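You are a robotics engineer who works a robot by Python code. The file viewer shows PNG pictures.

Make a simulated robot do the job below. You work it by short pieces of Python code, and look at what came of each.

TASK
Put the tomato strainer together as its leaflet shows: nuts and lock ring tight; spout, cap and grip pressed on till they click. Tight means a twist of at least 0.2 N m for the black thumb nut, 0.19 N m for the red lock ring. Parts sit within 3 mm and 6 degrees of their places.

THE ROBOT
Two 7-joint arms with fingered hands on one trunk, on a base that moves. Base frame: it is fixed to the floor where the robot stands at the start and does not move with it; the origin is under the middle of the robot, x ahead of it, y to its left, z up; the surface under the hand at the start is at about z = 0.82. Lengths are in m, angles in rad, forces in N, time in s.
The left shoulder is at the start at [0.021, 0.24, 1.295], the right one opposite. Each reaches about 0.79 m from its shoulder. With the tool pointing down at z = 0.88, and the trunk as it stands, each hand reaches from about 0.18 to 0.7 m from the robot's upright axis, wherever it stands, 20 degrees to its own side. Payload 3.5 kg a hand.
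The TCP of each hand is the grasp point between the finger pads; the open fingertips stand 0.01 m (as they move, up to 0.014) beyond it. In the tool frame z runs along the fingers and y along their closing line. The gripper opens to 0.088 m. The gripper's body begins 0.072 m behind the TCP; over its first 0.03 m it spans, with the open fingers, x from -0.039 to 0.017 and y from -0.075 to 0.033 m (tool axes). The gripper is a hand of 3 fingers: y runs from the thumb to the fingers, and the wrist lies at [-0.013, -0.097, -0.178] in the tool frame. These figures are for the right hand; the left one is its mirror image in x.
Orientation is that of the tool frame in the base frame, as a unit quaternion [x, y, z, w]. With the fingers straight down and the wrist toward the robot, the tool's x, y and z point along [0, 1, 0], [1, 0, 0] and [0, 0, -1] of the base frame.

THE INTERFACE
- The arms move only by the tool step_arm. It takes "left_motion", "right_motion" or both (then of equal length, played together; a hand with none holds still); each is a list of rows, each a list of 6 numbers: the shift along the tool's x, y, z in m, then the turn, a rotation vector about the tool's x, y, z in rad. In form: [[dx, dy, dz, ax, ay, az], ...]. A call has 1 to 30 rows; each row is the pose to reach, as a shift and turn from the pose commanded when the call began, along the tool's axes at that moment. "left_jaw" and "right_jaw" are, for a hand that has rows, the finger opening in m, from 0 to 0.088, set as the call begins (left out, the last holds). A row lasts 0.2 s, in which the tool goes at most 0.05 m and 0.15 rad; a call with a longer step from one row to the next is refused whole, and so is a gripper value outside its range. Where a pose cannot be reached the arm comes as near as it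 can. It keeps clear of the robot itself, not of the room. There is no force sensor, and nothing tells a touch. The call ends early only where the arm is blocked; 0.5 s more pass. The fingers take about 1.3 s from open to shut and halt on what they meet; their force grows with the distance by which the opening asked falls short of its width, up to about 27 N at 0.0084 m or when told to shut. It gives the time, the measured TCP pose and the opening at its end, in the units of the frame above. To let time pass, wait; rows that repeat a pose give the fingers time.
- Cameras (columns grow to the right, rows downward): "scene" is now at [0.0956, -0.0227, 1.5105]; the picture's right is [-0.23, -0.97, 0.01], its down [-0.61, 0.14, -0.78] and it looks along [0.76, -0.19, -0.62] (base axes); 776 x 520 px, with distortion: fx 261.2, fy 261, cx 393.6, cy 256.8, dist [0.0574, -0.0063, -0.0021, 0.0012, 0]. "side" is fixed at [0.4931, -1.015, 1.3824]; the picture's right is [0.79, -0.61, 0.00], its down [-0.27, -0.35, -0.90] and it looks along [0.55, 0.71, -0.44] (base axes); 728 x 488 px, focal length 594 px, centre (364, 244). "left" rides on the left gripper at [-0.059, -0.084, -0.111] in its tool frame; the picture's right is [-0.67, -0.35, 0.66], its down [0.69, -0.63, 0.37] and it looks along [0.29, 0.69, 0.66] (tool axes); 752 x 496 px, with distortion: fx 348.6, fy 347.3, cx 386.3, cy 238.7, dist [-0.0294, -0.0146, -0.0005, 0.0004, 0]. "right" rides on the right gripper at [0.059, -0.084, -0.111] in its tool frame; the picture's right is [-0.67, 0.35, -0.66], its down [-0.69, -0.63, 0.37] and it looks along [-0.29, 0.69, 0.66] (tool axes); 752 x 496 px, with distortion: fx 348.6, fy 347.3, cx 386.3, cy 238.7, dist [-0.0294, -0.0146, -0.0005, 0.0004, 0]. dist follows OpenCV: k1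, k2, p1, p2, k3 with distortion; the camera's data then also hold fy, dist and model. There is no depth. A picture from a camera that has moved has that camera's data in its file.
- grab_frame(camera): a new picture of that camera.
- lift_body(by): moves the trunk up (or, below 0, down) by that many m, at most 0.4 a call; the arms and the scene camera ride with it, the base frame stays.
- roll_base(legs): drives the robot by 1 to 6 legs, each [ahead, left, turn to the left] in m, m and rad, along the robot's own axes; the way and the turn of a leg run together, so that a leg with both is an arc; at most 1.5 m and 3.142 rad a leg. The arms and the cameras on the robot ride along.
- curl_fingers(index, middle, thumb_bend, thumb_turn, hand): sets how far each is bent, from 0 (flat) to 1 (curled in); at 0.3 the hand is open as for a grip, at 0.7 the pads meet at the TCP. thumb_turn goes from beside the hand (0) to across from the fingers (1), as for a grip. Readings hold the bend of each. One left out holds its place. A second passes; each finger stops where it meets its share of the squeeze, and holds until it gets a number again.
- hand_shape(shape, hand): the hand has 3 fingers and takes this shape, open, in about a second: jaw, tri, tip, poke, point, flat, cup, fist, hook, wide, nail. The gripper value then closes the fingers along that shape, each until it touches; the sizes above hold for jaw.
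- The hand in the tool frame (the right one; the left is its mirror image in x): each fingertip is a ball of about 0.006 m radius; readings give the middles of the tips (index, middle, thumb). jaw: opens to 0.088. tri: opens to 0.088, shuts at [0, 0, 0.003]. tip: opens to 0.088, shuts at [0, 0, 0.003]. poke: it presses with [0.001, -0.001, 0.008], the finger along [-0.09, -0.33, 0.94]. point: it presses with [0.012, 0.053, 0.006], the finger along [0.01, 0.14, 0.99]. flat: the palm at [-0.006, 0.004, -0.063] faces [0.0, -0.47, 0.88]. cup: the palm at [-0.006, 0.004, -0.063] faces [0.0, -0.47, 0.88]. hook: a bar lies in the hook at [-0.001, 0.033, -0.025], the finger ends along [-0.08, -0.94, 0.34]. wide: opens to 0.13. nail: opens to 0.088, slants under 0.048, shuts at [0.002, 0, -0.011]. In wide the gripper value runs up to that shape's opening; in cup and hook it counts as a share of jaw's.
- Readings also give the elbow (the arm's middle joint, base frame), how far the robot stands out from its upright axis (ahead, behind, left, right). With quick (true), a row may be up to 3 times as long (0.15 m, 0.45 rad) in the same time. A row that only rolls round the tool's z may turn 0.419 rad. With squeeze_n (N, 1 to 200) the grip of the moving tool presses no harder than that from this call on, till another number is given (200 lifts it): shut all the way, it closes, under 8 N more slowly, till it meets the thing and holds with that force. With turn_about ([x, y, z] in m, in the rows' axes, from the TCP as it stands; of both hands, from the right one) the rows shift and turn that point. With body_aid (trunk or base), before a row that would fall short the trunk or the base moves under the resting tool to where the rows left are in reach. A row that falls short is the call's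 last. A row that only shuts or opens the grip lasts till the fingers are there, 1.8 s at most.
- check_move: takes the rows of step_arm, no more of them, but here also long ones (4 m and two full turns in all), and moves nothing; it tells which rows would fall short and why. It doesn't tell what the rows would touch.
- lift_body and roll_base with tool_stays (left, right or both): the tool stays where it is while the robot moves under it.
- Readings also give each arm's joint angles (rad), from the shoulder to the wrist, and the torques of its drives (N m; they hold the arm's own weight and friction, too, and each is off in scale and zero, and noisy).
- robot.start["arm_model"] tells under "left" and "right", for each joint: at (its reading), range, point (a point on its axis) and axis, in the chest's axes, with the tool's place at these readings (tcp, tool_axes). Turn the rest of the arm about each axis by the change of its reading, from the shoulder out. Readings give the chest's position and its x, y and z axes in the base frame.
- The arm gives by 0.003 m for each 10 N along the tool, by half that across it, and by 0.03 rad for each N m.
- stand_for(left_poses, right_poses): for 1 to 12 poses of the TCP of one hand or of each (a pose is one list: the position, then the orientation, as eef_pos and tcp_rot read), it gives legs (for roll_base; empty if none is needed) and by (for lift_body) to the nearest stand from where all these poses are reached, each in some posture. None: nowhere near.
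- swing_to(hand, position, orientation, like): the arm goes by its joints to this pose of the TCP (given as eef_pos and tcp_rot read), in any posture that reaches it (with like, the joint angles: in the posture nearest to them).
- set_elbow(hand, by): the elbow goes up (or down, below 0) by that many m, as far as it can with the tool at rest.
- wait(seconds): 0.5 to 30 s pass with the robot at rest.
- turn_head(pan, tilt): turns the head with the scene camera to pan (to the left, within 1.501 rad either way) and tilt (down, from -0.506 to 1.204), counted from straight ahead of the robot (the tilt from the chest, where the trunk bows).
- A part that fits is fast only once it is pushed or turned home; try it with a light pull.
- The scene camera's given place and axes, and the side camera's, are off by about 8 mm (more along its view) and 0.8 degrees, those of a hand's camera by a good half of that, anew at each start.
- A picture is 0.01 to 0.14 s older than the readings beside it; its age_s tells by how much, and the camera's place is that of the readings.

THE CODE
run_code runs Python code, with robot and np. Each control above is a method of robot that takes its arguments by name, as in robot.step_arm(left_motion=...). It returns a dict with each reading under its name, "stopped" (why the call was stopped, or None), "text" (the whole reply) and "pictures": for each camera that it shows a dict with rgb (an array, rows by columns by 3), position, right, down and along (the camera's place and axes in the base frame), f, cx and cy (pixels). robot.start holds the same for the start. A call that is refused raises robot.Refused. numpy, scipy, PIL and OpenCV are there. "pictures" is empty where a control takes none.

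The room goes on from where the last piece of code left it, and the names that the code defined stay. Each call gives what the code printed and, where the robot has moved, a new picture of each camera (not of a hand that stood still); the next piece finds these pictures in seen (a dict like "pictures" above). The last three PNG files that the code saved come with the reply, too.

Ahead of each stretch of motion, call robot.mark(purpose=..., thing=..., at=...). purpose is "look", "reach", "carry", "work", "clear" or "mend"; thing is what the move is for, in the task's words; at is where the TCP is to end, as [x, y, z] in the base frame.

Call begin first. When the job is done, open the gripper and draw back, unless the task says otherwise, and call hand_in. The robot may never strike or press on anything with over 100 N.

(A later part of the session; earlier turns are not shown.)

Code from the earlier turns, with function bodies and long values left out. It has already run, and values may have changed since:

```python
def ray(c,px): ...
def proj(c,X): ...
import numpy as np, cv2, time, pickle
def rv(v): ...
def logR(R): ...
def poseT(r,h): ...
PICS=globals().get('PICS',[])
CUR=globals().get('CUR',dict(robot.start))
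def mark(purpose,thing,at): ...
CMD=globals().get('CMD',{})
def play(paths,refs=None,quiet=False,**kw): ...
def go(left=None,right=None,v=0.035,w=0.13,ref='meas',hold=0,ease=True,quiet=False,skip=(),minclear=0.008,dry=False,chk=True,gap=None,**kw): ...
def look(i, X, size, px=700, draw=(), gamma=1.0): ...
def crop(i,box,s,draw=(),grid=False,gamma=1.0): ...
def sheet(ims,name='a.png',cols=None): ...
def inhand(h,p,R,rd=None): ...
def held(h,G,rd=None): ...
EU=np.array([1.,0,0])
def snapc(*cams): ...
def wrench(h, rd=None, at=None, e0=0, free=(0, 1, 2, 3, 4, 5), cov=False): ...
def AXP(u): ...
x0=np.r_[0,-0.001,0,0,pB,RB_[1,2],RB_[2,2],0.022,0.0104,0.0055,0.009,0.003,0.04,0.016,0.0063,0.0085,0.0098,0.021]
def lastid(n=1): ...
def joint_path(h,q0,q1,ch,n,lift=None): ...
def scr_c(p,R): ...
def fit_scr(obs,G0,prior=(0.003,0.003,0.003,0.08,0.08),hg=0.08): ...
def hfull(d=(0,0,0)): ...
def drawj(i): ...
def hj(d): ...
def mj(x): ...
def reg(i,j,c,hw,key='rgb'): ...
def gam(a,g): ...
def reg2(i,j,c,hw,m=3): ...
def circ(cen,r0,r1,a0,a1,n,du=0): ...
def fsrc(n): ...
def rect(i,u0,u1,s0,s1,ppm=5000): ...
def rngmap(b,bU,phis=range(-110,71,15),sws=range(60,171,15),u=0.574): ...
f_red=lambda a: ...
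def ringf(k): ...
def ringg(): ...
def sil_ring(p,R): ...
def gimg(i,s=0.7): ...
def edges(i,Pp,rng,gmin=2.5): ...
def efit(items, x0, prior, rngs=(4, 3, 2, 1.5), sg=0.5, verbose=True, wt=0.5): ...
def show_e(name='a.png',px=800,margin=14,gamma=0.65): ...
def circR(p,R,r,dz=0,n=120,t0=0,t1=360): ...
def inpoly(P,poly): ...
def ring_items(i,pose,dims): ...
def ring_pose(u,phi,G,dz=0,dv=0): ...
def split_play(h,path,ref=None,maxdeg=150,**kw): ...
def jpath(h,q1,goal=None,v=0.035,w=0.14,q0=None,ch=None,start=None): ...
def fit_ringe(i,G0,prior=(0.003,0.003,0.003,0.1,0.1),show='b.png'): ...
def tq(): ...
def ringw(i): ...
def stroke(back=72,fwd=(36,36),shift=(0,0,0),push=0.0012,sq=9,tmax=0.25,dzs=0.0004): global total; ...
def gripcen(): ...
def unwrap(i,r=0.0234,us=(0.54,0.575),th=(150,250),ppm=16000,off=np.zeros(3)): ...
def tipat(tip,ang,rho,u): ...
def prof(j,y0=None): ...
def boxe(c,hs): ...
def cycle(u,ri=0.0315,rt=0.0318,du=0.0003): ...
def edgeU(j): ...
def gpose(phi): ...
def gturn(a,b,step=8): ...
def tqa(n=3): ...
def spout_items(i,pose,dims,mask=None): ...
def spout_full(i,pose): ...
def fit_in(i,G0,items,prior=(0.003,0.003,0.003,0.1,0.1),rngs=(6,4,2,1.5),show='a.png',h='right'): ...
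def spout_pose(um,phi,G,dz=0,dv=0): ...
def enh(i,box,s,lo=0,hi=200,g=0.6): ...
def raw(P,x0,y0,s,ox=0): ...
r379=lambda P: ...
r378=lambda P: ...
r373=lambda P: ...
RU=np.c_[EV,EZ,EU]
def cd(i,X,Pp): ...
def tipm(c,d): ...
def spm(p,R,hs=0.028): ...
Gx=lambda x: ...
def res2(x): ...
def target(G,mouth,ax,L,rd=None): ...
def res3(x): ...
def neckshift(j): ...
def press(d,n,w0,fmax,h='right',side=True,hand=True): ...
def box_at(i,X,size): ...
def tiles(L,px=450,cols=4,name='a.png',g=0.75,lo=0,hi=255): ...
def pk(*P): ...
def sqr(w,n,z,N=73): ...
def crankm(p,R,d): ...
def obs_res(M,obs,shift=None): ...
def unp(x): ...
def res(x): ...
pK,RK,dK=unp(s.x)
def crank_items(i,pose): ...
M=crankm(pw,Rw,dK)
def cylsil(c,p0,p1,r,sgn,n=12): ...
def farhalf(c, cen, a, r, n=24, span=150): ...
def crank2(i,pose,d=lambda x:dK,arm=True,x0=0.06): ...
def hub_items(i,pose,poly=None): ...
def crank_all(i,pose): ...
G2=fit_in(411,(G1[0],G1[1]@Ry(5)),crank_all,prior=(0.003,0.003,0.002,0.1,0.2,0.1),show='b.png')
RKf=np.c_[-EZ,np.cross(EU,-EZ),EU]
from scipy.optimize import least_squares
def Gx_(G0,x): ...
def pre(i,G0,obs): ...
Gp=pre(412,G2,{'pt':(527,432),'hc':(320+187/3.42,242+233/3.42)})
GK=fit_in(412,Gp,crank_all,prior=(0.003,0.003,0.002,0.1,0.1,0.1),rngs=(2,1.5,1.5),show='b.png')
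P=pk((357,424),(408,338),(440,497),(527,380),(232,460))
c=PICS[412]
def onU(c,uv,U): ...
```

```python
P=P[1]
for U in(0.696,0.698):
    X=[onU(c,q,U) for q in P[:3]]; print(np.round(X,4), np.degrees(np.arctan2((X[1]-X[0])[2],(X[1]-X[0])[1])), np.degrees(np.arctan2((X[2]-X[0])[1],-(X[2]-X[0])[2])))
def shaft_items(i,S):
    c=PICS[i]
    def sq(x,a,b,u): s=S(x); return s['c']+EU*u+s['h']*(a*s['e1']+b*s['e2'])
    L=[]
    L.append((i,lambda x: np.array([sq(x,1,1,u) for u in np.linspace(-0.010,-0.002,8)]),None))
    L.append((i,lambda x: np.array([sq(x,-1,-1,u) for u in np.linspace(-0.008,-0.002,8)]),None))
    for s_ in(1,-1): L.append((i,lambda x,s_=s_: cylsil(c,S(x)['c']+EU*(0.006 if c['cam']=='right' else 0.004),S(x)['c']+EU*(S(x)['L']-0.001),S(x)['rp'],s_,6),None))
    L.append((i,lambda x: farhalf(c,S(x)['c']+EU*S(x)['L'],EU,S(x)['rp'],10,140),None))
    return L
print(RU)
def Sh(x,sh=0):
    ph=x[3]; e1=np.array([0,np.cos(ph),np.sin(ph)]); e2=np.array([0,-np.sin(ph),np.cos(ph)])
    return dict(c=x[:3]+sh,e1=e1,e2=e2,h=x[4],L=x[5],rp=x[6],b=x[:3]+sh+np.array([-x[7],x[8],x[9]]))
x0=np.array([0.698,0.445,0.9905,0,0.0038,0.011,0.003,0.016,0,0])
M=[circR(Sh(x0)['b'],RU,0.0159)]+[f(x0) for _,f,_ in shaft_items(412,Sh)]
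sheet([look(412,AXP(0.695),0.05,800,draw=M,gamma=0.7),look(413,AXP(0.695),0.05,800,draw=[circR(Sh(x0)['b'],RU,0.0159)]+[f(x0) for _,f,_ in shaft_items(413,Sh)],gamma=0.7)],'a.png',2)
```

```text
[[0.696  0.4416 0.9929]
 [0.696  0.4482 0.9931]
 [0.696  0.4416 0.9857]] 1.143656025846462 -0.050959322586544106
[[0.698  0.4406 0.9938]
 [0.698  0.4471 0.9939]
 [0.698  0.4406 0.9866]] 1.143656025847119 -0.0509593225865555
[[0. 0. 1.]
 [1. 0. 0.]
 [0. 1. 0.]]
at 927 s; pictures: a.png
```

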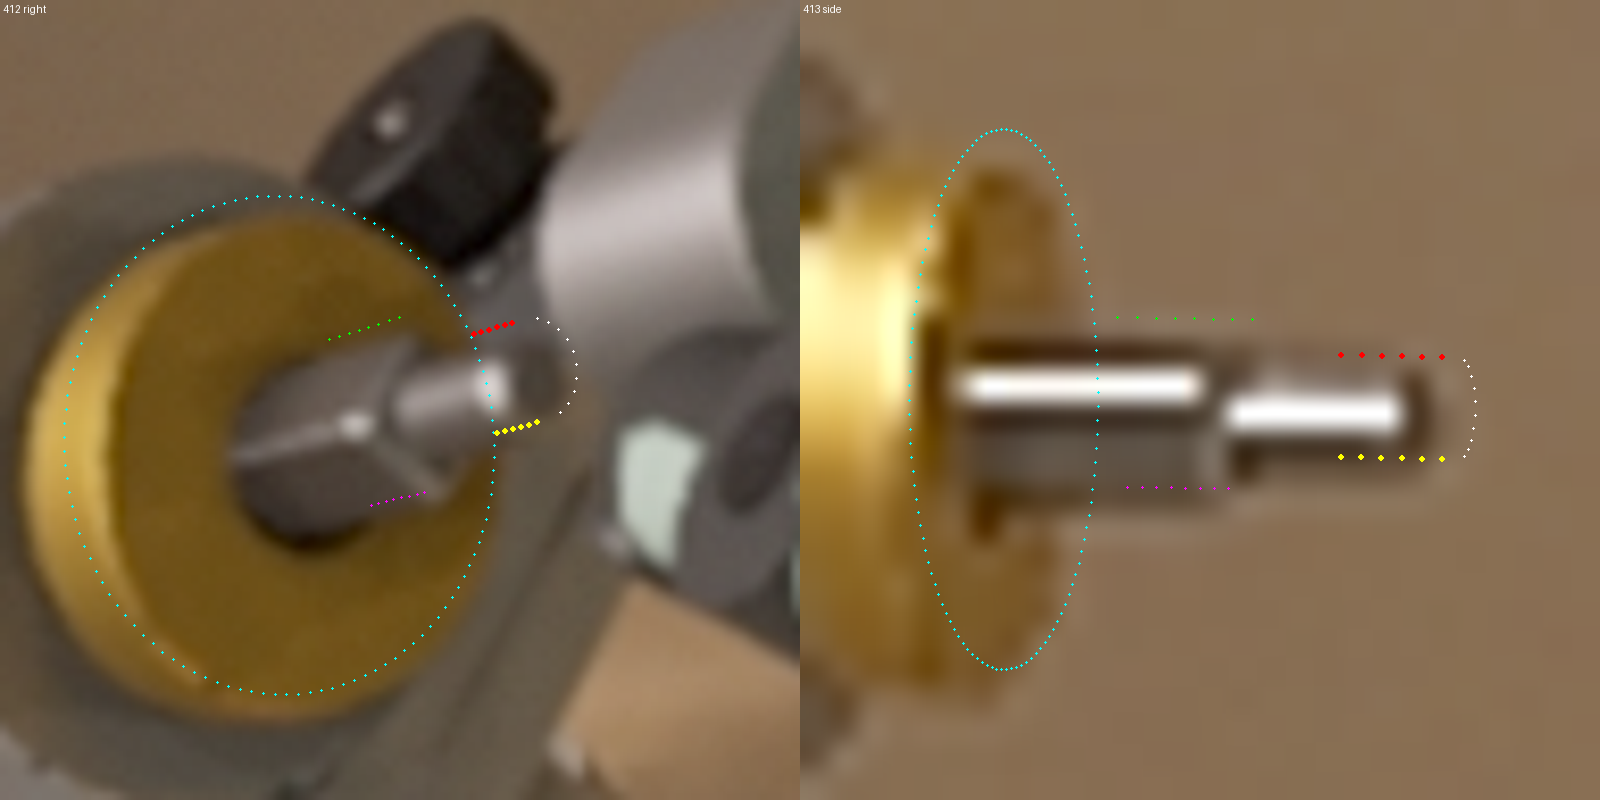

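```python
def crank_side(i,pose):
    c=PICS[i]; d=dK
    def P(x,v): p,R=pose(x); return p+np.array(v)@R.T
    L=[]
    for s in(1,-1):
        L.append((i,lambda x,s=s: cylsil(c,P(x,[d['Lp'],0,-d['za']+0.006]),P(x,[d['Lp'],0,d['zp']-0.003]),d['rp'],s),None))
    L.append((i,lambda x: farhalf(c,P(x,[d['Lp'],0,d['zp']]),pose(x)[1][:,2],d['rp'],6,90),None))
    L.append((i,lambda x: P(x,[[u,d['wa'],-d['za']] for u in np.linspace(0.03,0.080,16)]),None))
    L.append((i,lambda x: P(x,[[u,-d['wa'],-d['za']-d['ta']] for u in np.linspace(0.03,0.098,16)]),None))
    # hub: top outline and the left end
    def hubtop(x):
        S=sqr(d['w'],d['n'],0); out=[]
        Y=P(x,S); k=np.argmin(proj(c,Y)[:,1]); return P(x,[S[k]+np.array([0,0,z]) for z in np.linspace(-0.012,-0.005,6)])
    L.append((i,hubtop,None))
    def hubleft(x):
        S=sqr(d['w'],d['n'],-d['hh']); a=np.degrees(np.arctan2(-S[:,1],-S[:,0])); k=np.where((a>25)&(a<75))[0]; return P(x,S[k])
    L.append((i,hubleft,None))
    return L
def joint_crank(ih,is_,GK,xs,show='a.png',shaft=True):
    rd=PICS[ih]['rd']
    pose=lambda x: held('right',Gx_(GK,x[10:16]),rd)
    pose_s=lambda x: (pose(x)[0]+x[16:19],pose(x)[1])
    S1=lambda x: Sh(x); S2=lambda x: Sh(x,x[16:19])
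    it=crank_all(ih,pose)+crank_side(is_,pose_s)+shaft_items(ih,S1)+shaft_items(is_,S2)
    it.append((ih,lambda x: circR(S1(x)['b'],RU,0.0159,0,60,-20,250),None))
    it.append((is_,lambda x: circR(S2(x)['b'],RU,0.0159,0,20,-70,-25),None))
    it.append((is_,lambda x: circR(S2(x)['b'],RU,0.0159,0,20,15,60),None))
    x0=np.r_[xs,np.zeros(9)]
    pr=[0.003]*3+[0.02,0.0004,0.001,0.0003,0.002,0.001,0.001]+[0.002]*3+[0.05]*3+[0.003]*3
    x=efit(it,x0,pr,rngs=(2.5,2,1.5,1.5)); show_e(show,800,14)
    return x,pose(x),Sh(x)
xs=np.array([0.6962,0.4448,0.9895,0.01,0.0036,0.0105,0.003,0.015,0.001,-0.0003])
x,(pc,Rc),S=joint_crank(412,413,GK,xs)
print(pc,Rc,S)
```

```text
efit [ 0.6961  0.4453  0.9891  0.0095  0.0037  0.0102  0.0029  0.014   0.0003 -0.0013 -0.0002  0.0004  0.0005 -0.     -0.0039  0.0033 -0.0015 -0.0013 -0.0001] sd [ 1.13  0.57  0.46 19.97  0.11  0.88  0.24  1.06  0.51  0.42  0.37  0.6   0.73  8.08  5.87  5.28  0.92  2.45  1.21] n 342 med 0.34
[0.742  0.4485 0.9906] [[-0.0097 -0.0503  0.9987]
 [-0.055   0.9972  0.0497]
 [-0.9984 -0.0545 -0.0125]] {'c': array([0.6961, 0.4453, 0.9891]), 'e1': array([0.    , 1.    , 0.0095]), 'e2': array([ 0.    , -0.0095,  1.    ]), 'h': np.float64(0.003671542027588834), 'L': np.float64(0.010232148724881526), 'rp': np.float64(0.002917428024745929), 'b': array([0.6821, 0.4456, 0.9878])}
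at 927 s; pictures: a.png
```

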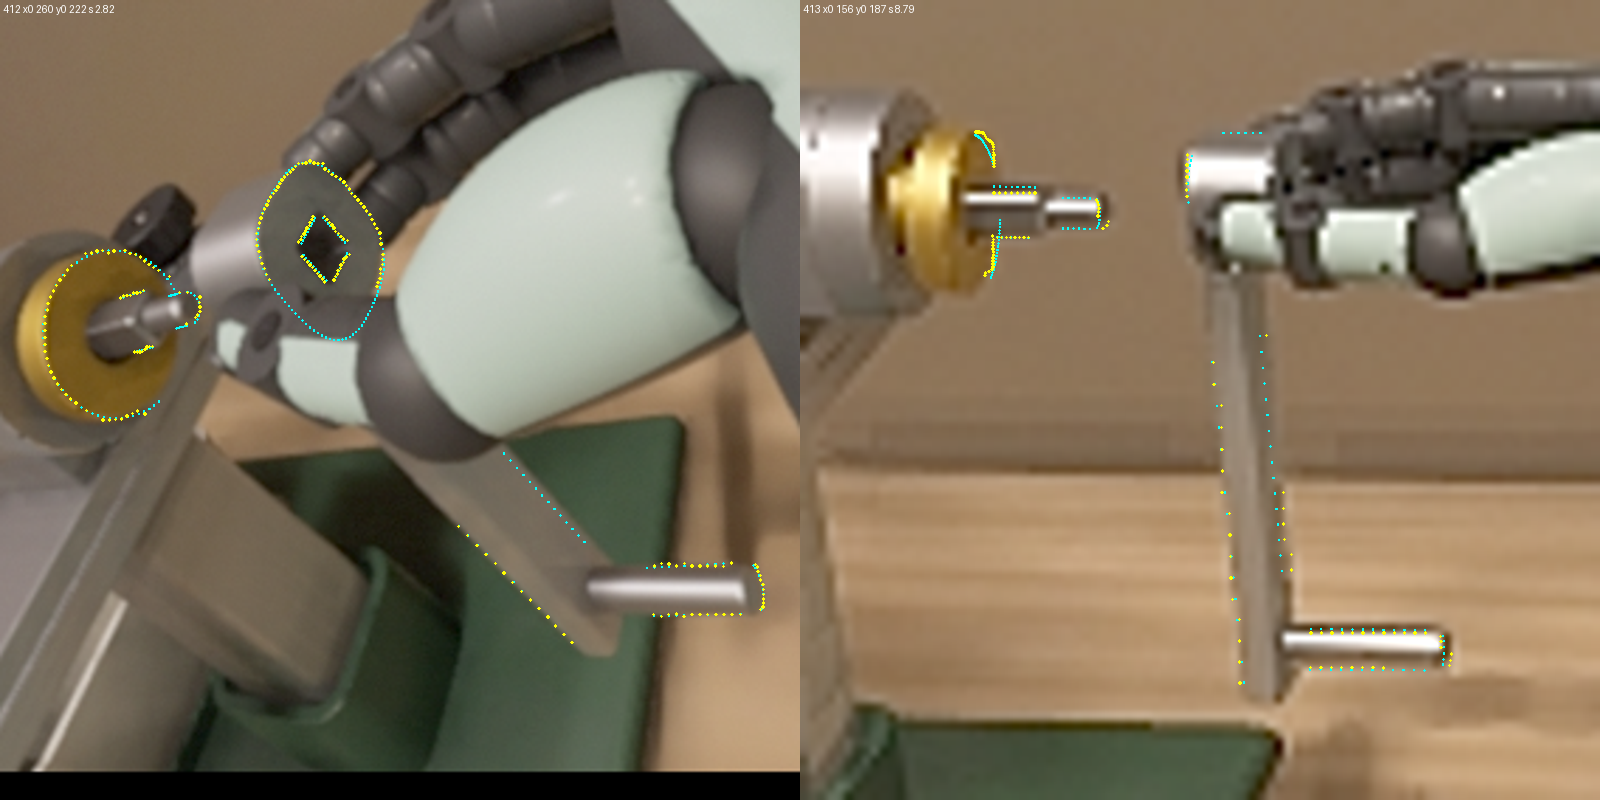

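```python
def move_part(pc,Rc,pd,Rd,rd=None):
    # command pose that takes the part from (pc,Rc) to (pd,Rd), both as seen with the reading rd
    t,T=poseT(rd or CUR,'right'); dR=Rd@Rc.T; t2=pd+dR@(t-pc); p,R=CMD['right']
    return p+(t2-t),dR@R
GK=inhand('right',pc,Rc,PICS[412]['rd']); xs=x[:10].copy()
Rd=rv(EU*0.01)@RKf; pd=np.array([0.7255,0.4453,0.9892])
p1,R1=move_part(pc,Rc,pd,Rd,PICS[412]['rd'])
p,R=CMD['right']; print(p1-p,np.degrees(logR(R1@R.T)))
mid=(p1+np.array([0.007,0,0]),R1)
go(right=[mid,(p1,R1)],v=0.006,w=0.04,ref='cmd',gap=0.02,skip=('shaft',))
w0=wrench('right',free=(0,1,2))[:3]; print(w0)
snapc('right','side'); ids=lastid(2); print(ids)
GK=fit_in(ids[0],GK,crank_all,prior=(0.003,0.003,0.002,0.1,0.1,0.1),rngs=(2,1.5,1.5),show='b.png')
pc,Rc=held('right',GK); print(pc,Rc)
tiles([(ids[0],AXP(0.705),0.07),(ids[1],AXP(0.705),0.07)],px=800,cols=2)
```

```text
[-0.0165 -0.0031 -0.0014] [ 3.7118 -0.622  -2.8707]
right n 5 err 0.0000 margin j2 0.64 | q [0.07 0.24 0.52 1.07 0.45 0.37 1.05] elb [1.113 0.185 1.097] | hTube/thumb 46 hNeck/thumb 77 postP/finger 78 handleL/palm 81
right t 927.9 [0.7217 0.4475 0.9898] dp [-3.   5.   0.7] dr [-1. -4. -5.] gap 0.0186 elb [1.11  0.186 1.097] q [0.08 0.24 0.53 1.07 0.46 0.36 1.04] chz 1.382
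[-1.5411  1.1282  0.3753]
pics [('right', 415), ('side', 416)]
[415, 416]
efit [-0.0001 -0.     -0.     -0.0024 -0.0004 -0.0044] sd [0.46 0.75 0.92 7.86 7.16 7.2 ] n 144 med 0.27
in hand [-0.0008 -0.0004 -0.0037] [-0.063  0.062 -0.996] world [0.7262 0.4463 0.9897] axis [ 1.    -0.001  0.003]
[0.7262 0.4463 0.9897] [[ 0.0029  0.0009  1.    ]
 [-0.002   1.     -0.0009]
 [-1.     -0.002   0.0029]]
at 928 s; pictures: scene, right, side, b.png, a.png
```

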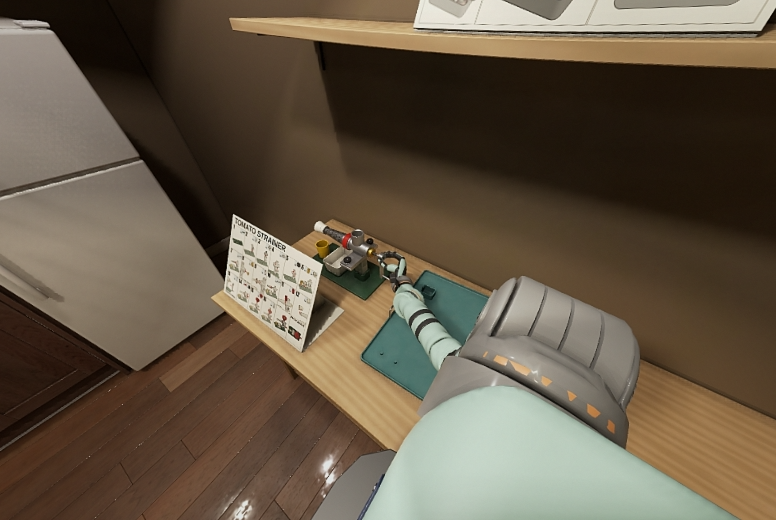

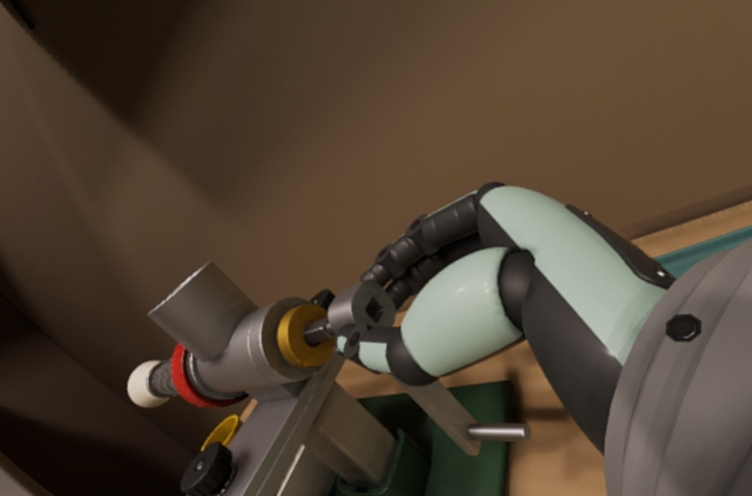

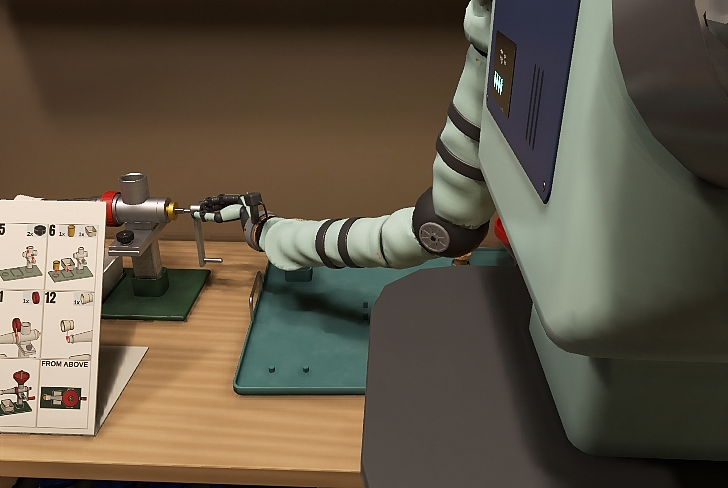

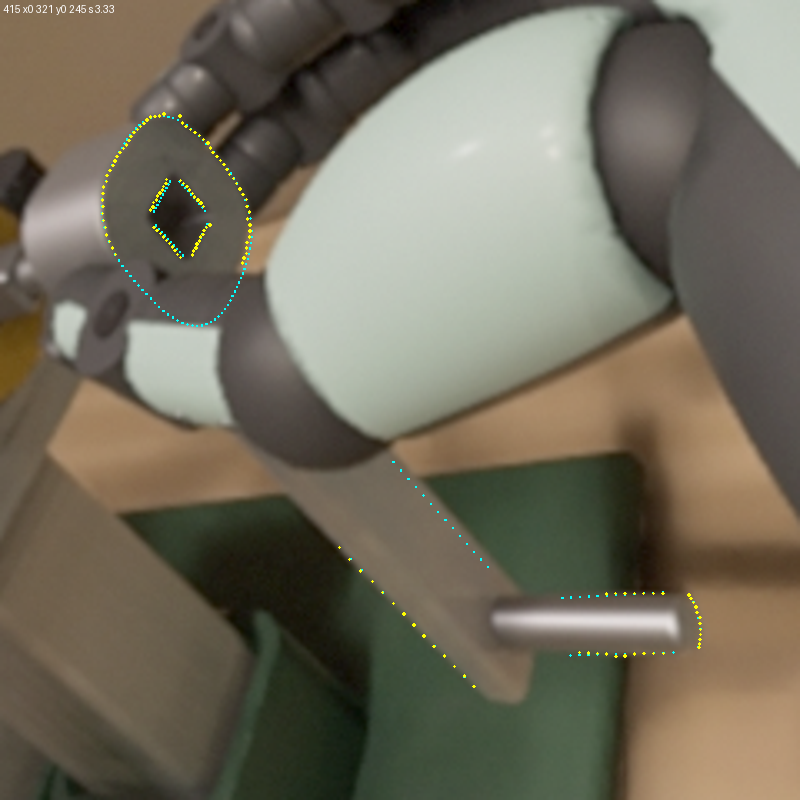

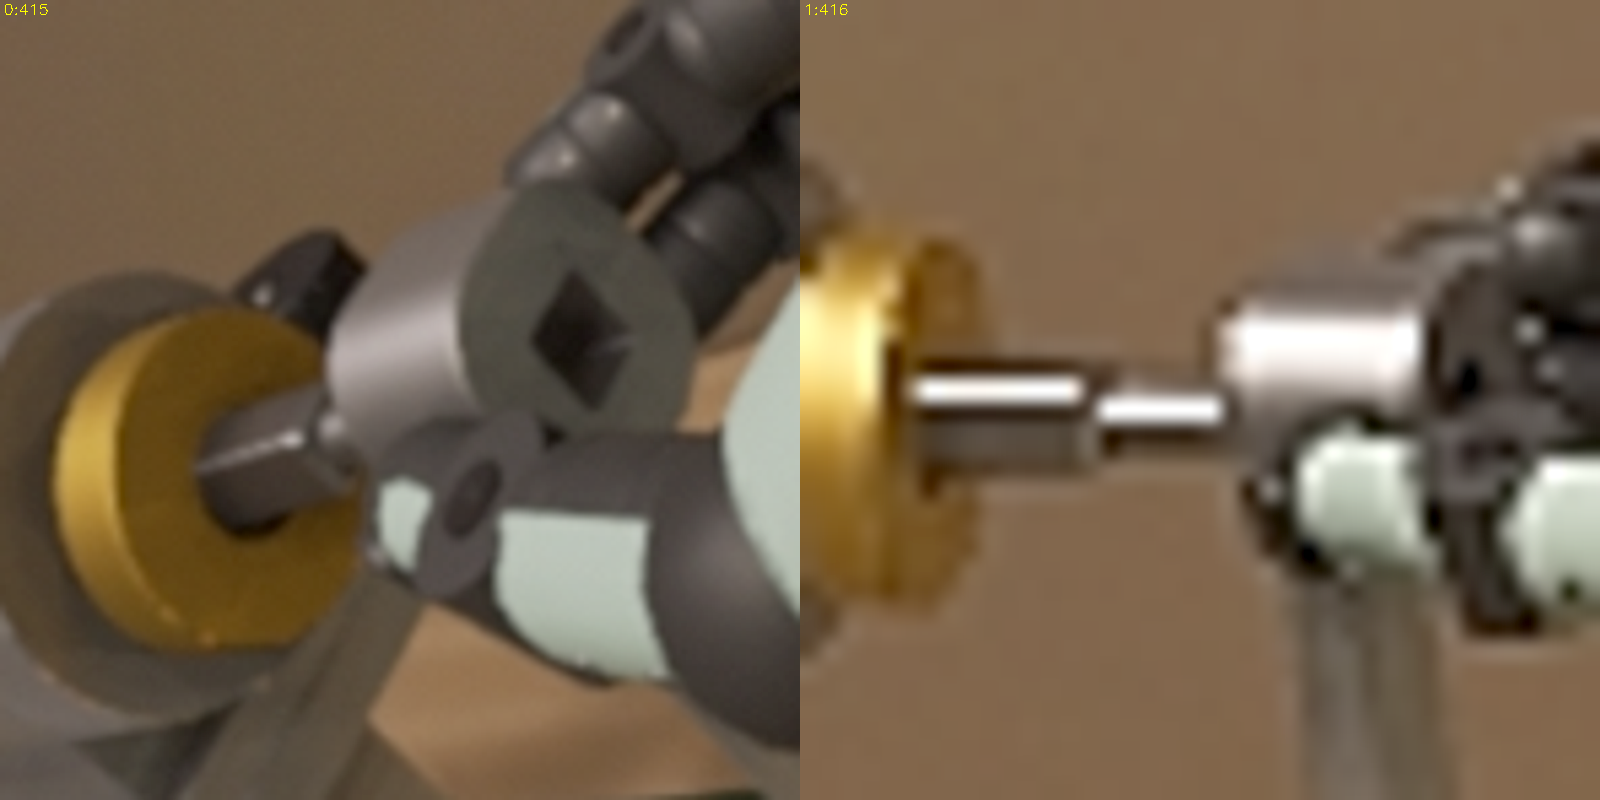

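```python
def shaft_now(i,xs,t1=215,show='a.png'):
    S=lambda x: Sh(xs,x)
    it=[(i,lambda x: circR(S(x)['b'],RU,0.0159,0,80,35,t1+35),None),
        (i,lambda x: circR(S(x)['b']-EU*0.0093*0+EU*0,RU,0.0159,0,4,100,110),None)]+shaft_items(i,S)[:2]
    x=efit(it,np.zeros(3),[0.003]*3,rngs=(4,3,2,1.5)); show_e(show,800,30); return S(x),x
S,dx=shaft_now(415,xs); print(S['c'],'crank-shaft',(pc-S['c'])*1e3)
S0,dx0=shaft_now(412,xs,show='b.png'); print(S0['c'])
c=PICS[415]; P=pk((297,438),(197,468))[1]; print(P)
print(onU(c,P[0],S['c'][0])-S['c'], onU(PICS[412],[305.4,335.44],S0['c'][0])-S0['c'])
```

```text
efit [-0.0009 -0.0003  0.0004] sd [1.13 0.61 0.41] n 91 med 0.22
[0.6952 0.445  0.9895] crank-shaft [30.9603  1.3339  0.2121]
efit [ 0.0013 -0.0006  0.0004] sd [1.53 0.64 0.52] n 84 med 0.21
[0.6974 0.4448 0.9895]
[[321.5375 327.6225]
 [303.0375 333.1725]]
[ 0.     -0.0035  0.0034] [ 0.     -0.0039  0.004 ]
at 928 s; pictures: a.png, b.png
```

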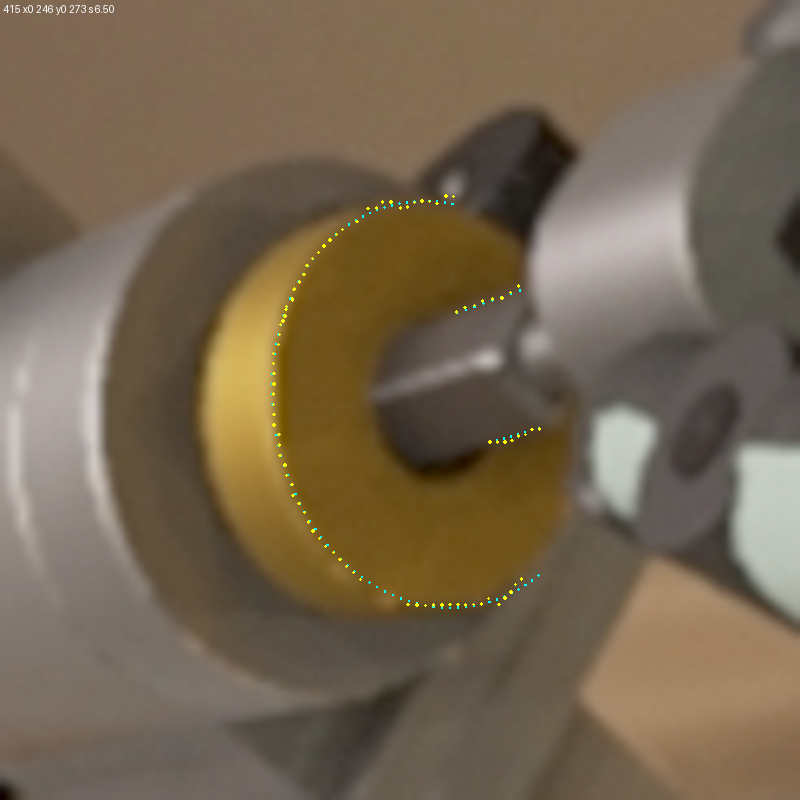

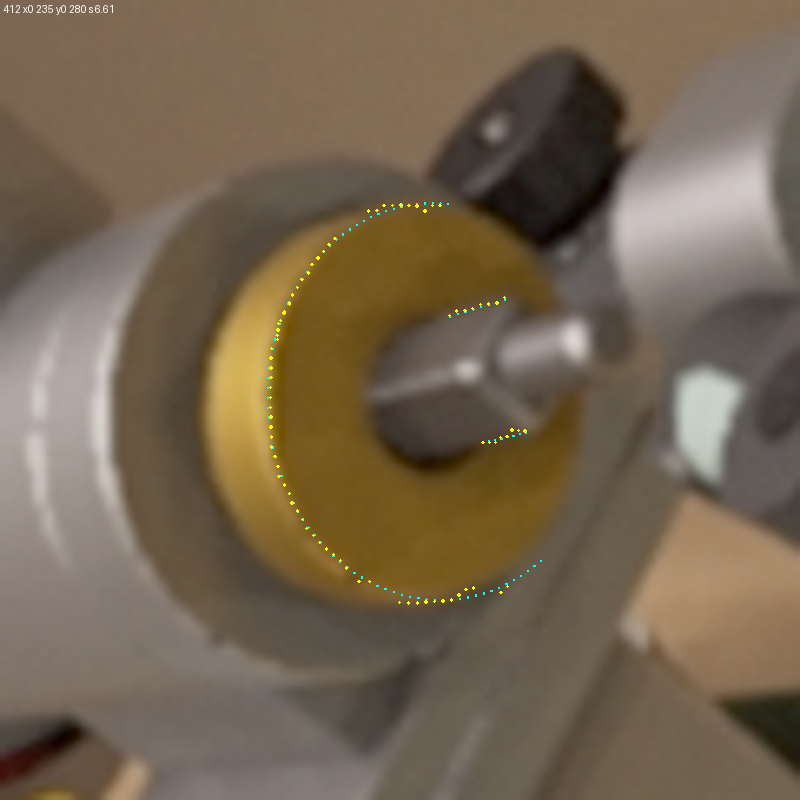

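```python
mark('work','crank',AXP(0.692))
p,R=CMD['right']; d=np.array([0,-0.0012,-0.0002])
play({'right':[(p+d-EU*0.002,R),(p+d-EU*0.004,R)]})
w0=wrench('right',free=(0,1,2))[:3]; print(w0)
press(-EU*0.003,3,w0,2.5)
ids=lastid(2); print(ids,[PICS[k]['cam'] for k in ids])
ih=[k for k in ids if PICS[k]['cam']=='right'][0]; is_=[k for k in ids if PICS[k]['cam']=='side'][0]
GK2=fit_in(ih,GK,crank_all,prior=(0.003,0.003,0.002,0.1,0.1,0.1),rngs=(2,1.5,1.5),show='b.png')
print(np.degrees(logR(GK2[1]@GK[1].T)))
tiles([(ih,AXP(0.70),0.07),(is_,AXP(0.70),0.07)],px=800,cols=2)
```

```text
right t 928.7 [0.7211 0.4461 0.9901] dp [0.5 4.8 1.2] dr [-1. -4. -5.] gap 0.0186 elb [1.109 0.183 1.096] q [0.09 0.24 0.53 1.07 0.46 0.36 1.04] chz 1.382
[ 0.8684 -0.9223  1.1524]
0 moved [-4.8  0.6  2. ] F [-0.6  1.9 -0.6] gap 0.0186  neck [0.5 0.1] side 417 hand 418
1 moved [-7.5 -0.5  1.1] F [-1.2  1.9 -0.8] gap 0.0182  neck [0.5 0.1] side 419 hand 420
2 moved [-10.3   0.8  -0.5] F [-0.   0.6 -0.3] gap 0.0182  neck [0.3 0. ] side 421 hand 422
[421, 422] ['side', 'right']
efit [-0.0005  0.0004  0.0004  0.0171  0.0144 -0.0114] sd [ 0.58  0.89  1.15 14.13 10.13  7.07] n 113 med 0.34
in hand [-0.0014  0.     -0.0033] [-0.077  0.044 -0.996] world [0.7142 0.4468 0.9885] axis [ 1.    -0.018 -0.011]
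[-0.9829  0.7214  0.7611]
at 931 s; pictures: scene, right, side, b.png, a.png
```

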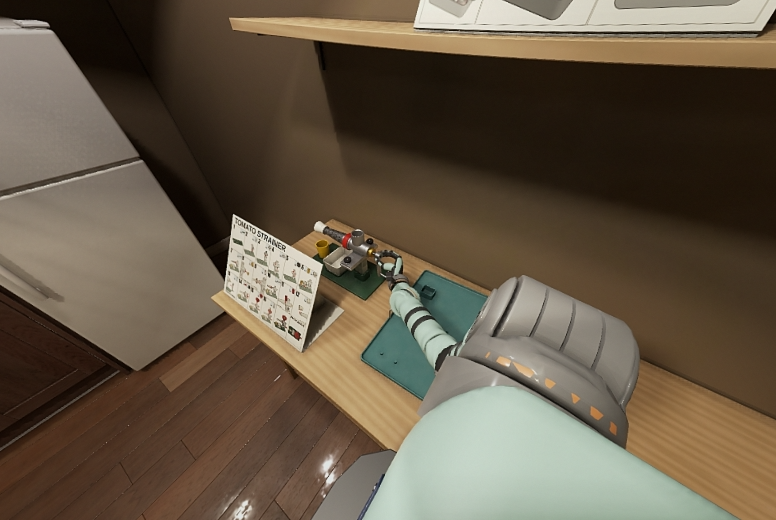

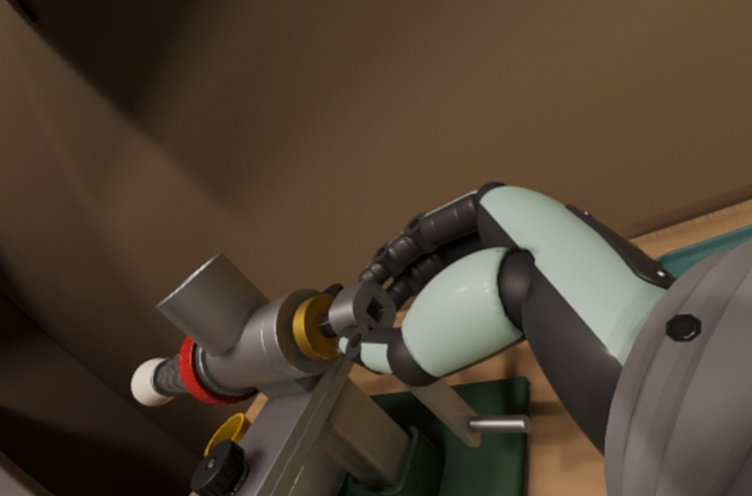

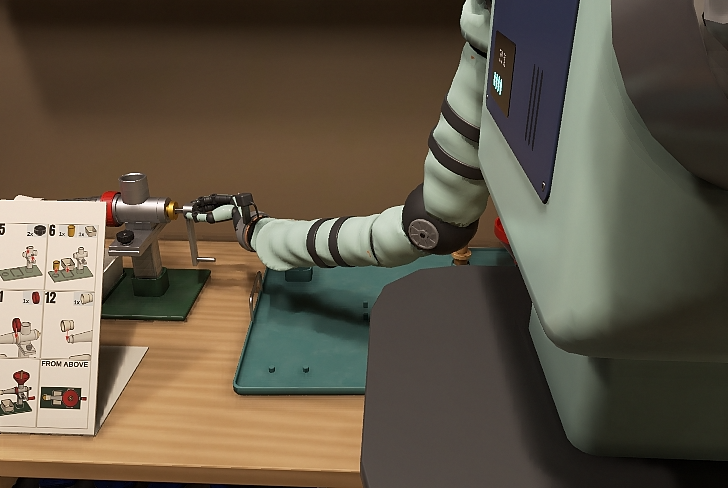

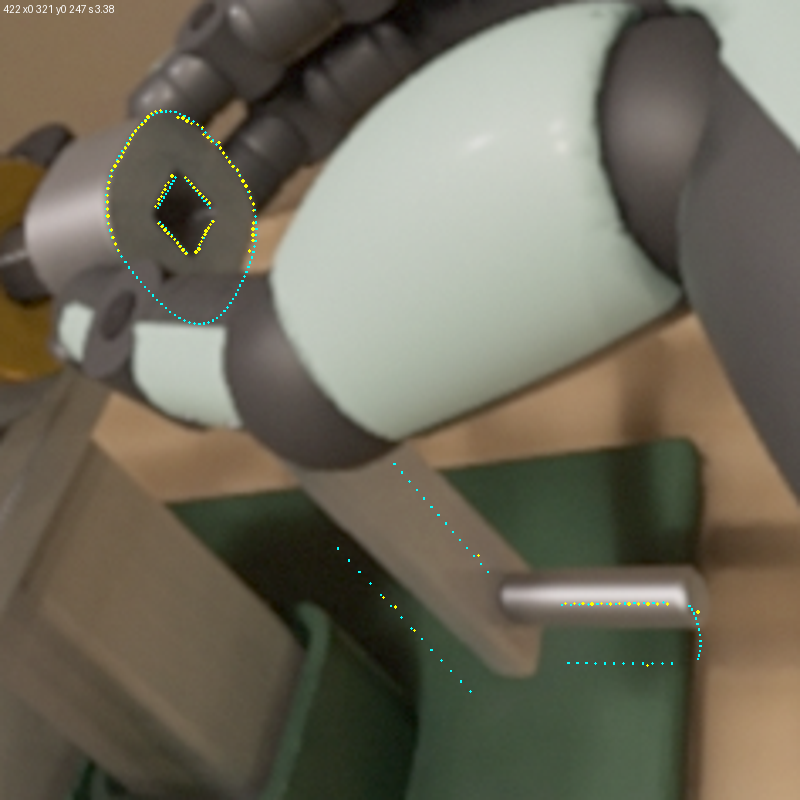

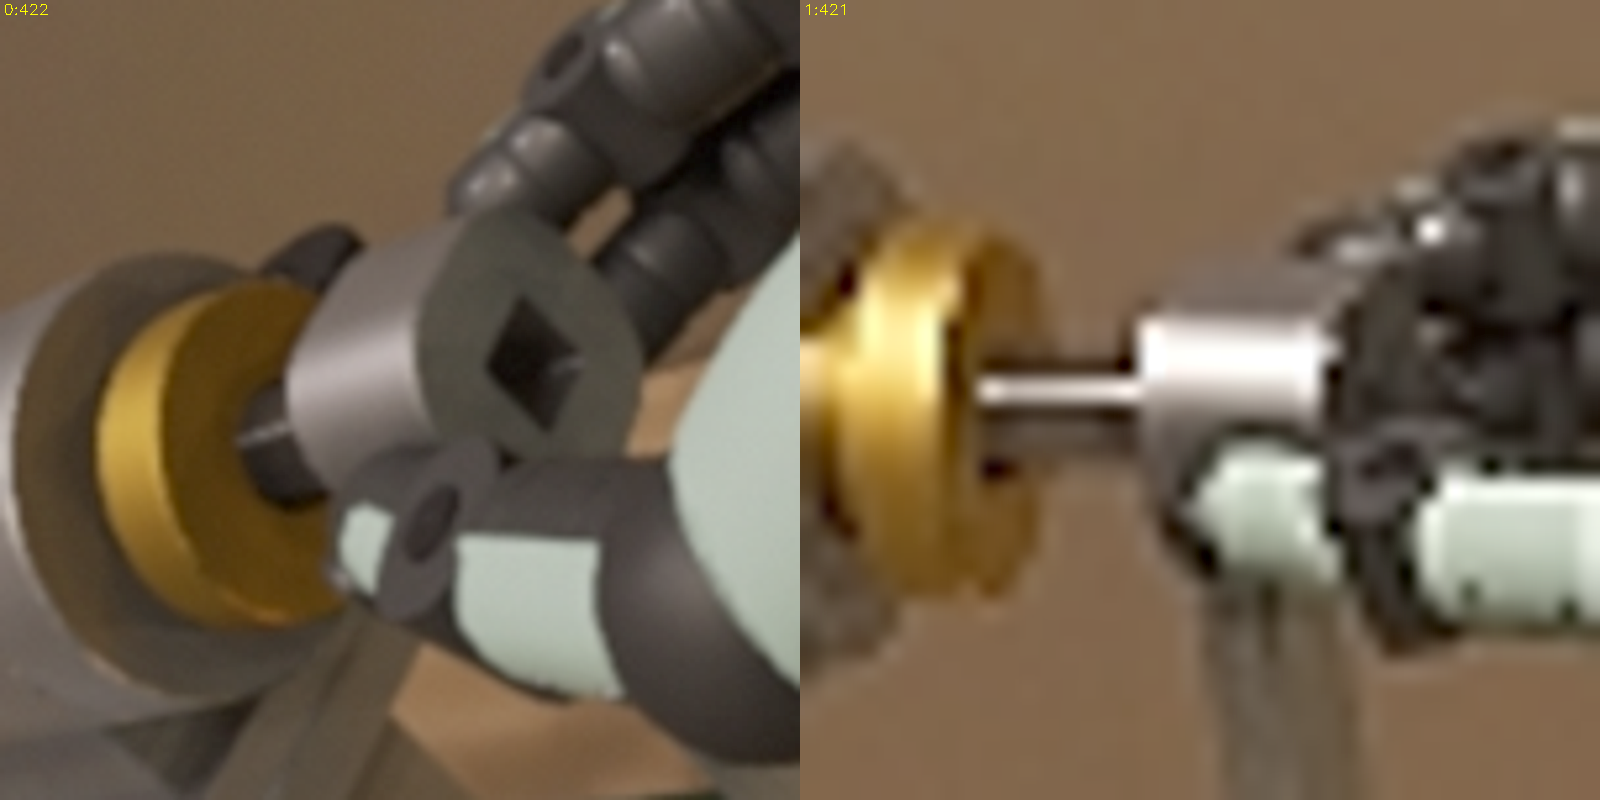

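```python
Gp=pre(422,GK,{'pt':(321+697/3.38,247+597/3.38),'hc':(321+184/3.38,247+213/3.38)})
GK=fit_in(422,Gp,crank_all,prior=(0.003,0.003,0.002,0.1,0.1,0.1),rngs=(2,1.5,1.5),show='b.png')
pc,Rc=held('right',GK); print(pc,Rc,np.degrees(logR(Rc@RKf.T)))
S,dx=shaft_now(422,xs,show='c.png'); print(S['c'],'crank-shaft',(pc-S['c'])*1e3, (pc-Rc[:,2]*0.0148-S['c'])*1e3)
sheet([crop(k,(260,260,560,470),2.6,gamma=0.7) for k in(415,418,420,422)],'a.png',2)
```

```text
[-0.0002  0.     -0.0001  0.0067  0.0046 -0.0379] [ 0.01  0.02 -0.09 -0.04 -0.17  0.05 -0.11  0.07  0.05 -0.38]
efit [-0.0001  0.      0.      0.0085  0.0054  0.0087] sd [0.48 0.77 0.95 8.36 7.12 6.96] n 146 med 0.38
in hand [-0.0011 -0.0003 -0.0038] [-0.071  0.062 -0.996] world [0.7146 0.4464 0.9888] axis [ 1.     0.    -0.004]
[0.7146 0.4464 0.9888] [[-0.0038  0.      1.    ]
 [ 0.0441  0.999   0.0001]
 [-0.999   0.0441 -0.0038]] [2.5284 0.2167 0.003 ]
efit [-0.0004  0.0019  0.0002] sd [1.23 0.74 0.49] n 77 med 0.22
[0.6956 0.4472 0.9894] crank-shaft [18.9871 -0.8165 -0.6229] [ 4.1872 -0.8185 -0.567 ]
at 931 s; pictures: b.png, c.png, a.png
```

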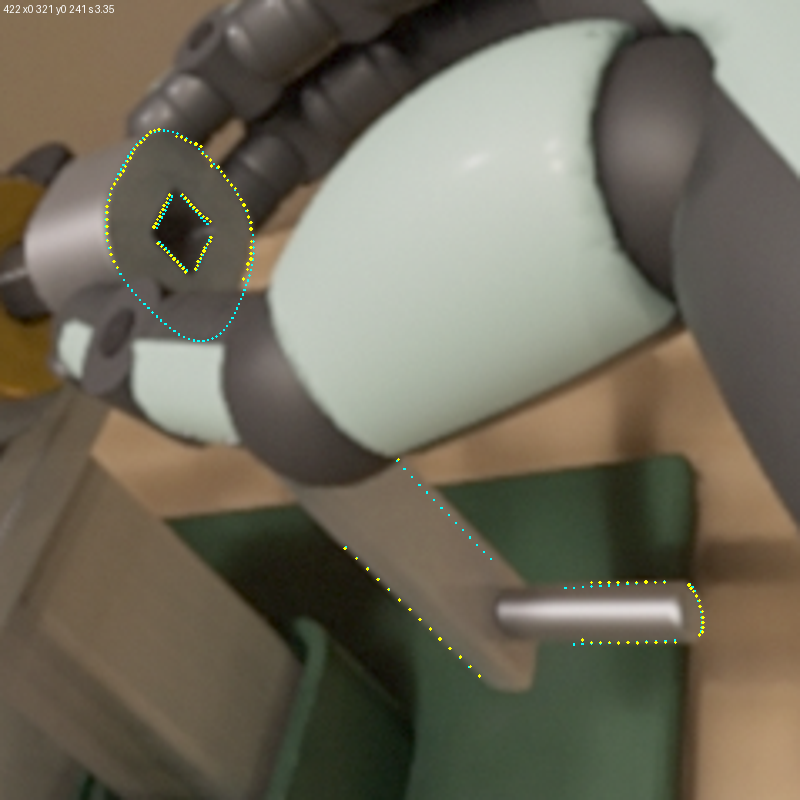

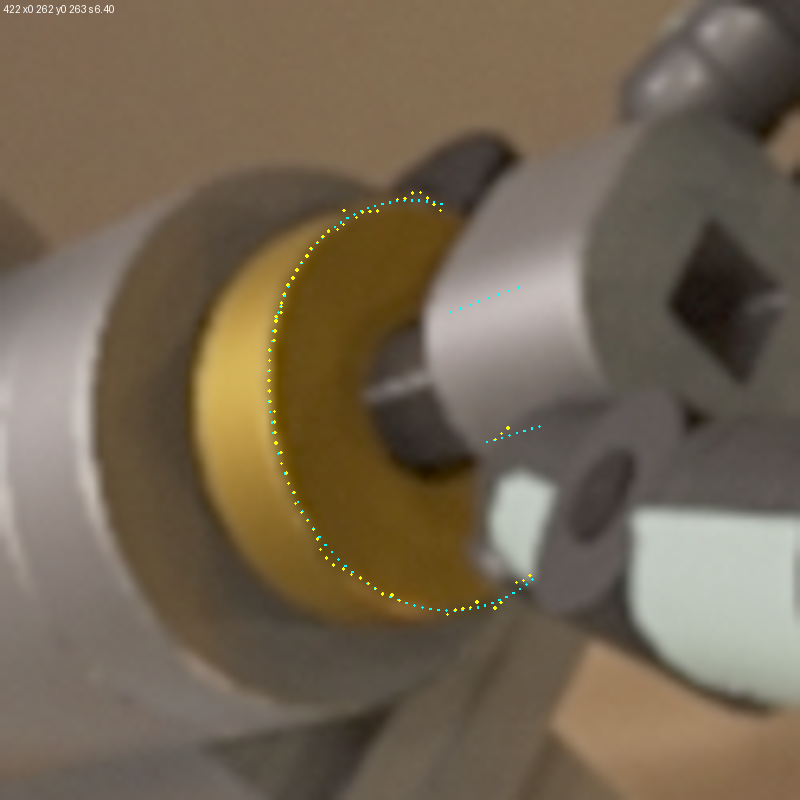

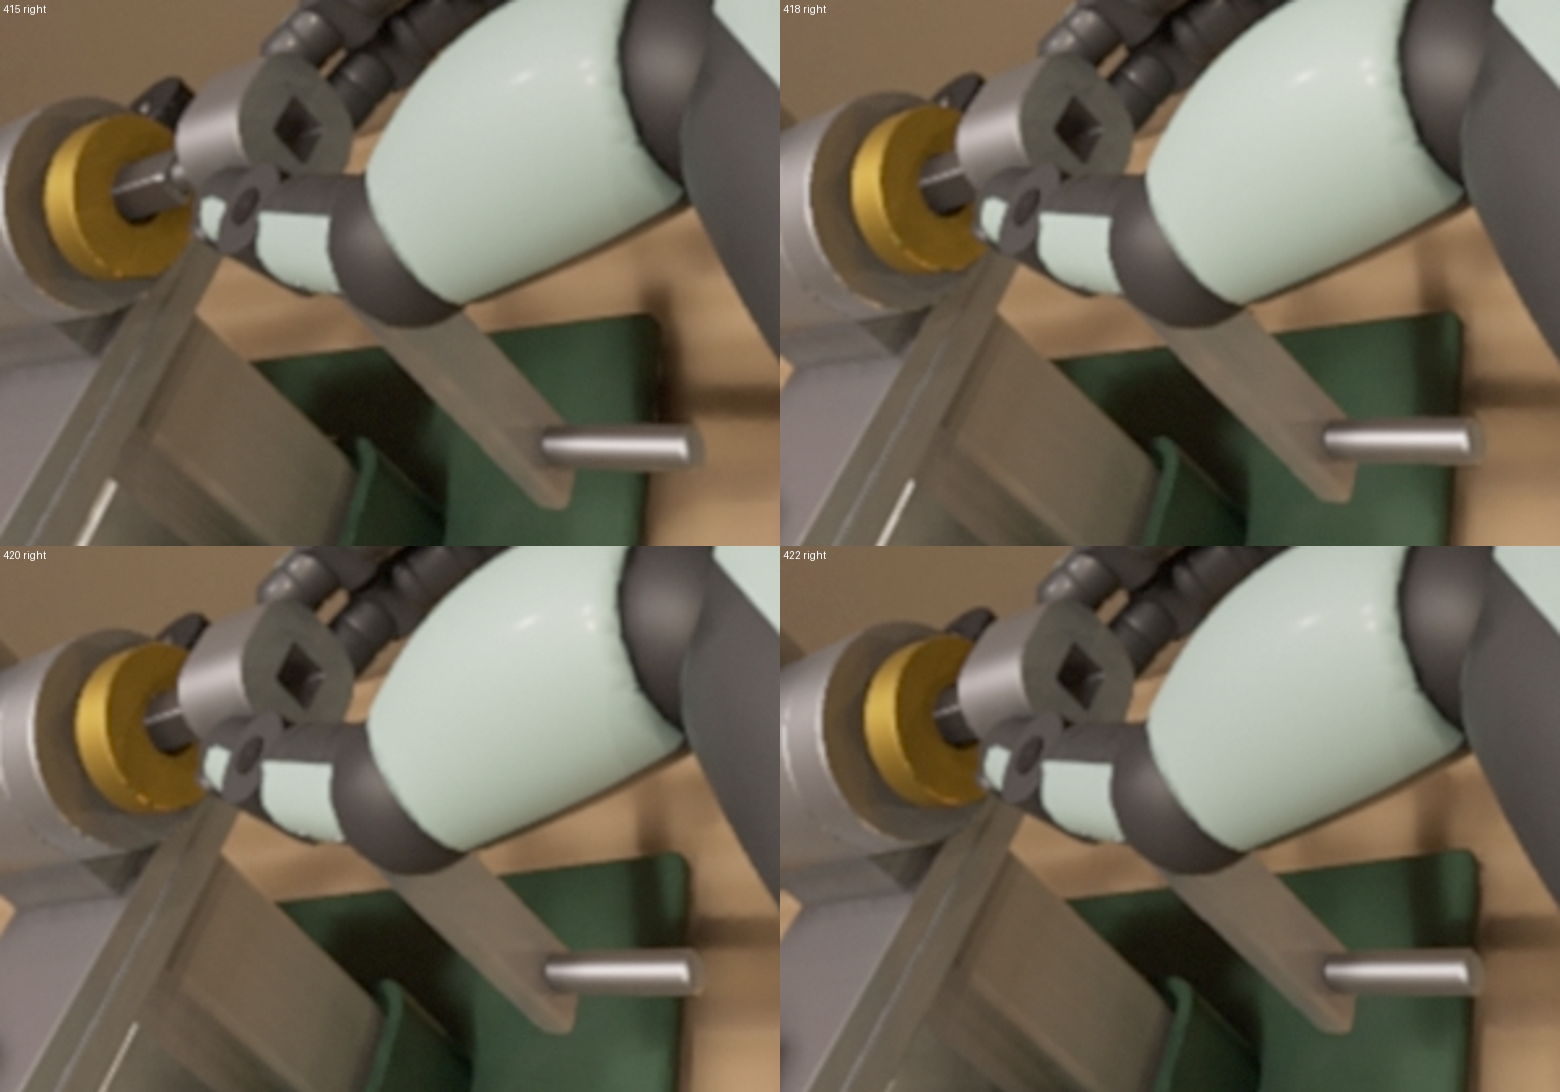

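```python
p1,R1=move_part(pc,Rc,pc+np.array([-0.003,0.0003,0.0003]),rv(EU*0.01)@RKf)
play({'right':[(p1,R1)]})
w1=wrench('right',free=(0,1,2))[:3]; print(w1-w0)
press(-EU*0.0025,3,w0,2.5)
ids=lastid(2); is_,ih=ids
tiles([(ih,AXP(0.695),0.07),(is_,AXP(0.695),0.07)],px=800,cols=2)
```

```text
right t 931.6 [0.708  0.445  0.9919] dp [-0.6  3.4  2.7] dr [-1. -2. -7.] gap 0.0181 elb [1.097 0.186 1.099] q [0.12 0.24 0.55 1.04 0.48 0.32 1.04] chz 1.382
[-1.5566  1.6983 -0.4236]
0 moved [-2.9  2.1 -0.6] F [-1.9  1.9 -0.9] gap 0.0181  neck [0.3 0. ] side 423 hand 424
1 moved [-5.7  1.6 -1. ] F [-2.1  2.2 -0.7] gap 0.0181  neck [0.6 0.1] side 425 hand 426
2 moved [-7.9  1.  -1.6] F [-1.3  1.5 -0.5] gap 0.0181  neck [0.3 0. ] side 427 hand 428
at 933 s; pictures: scene, right, side, a.png
```

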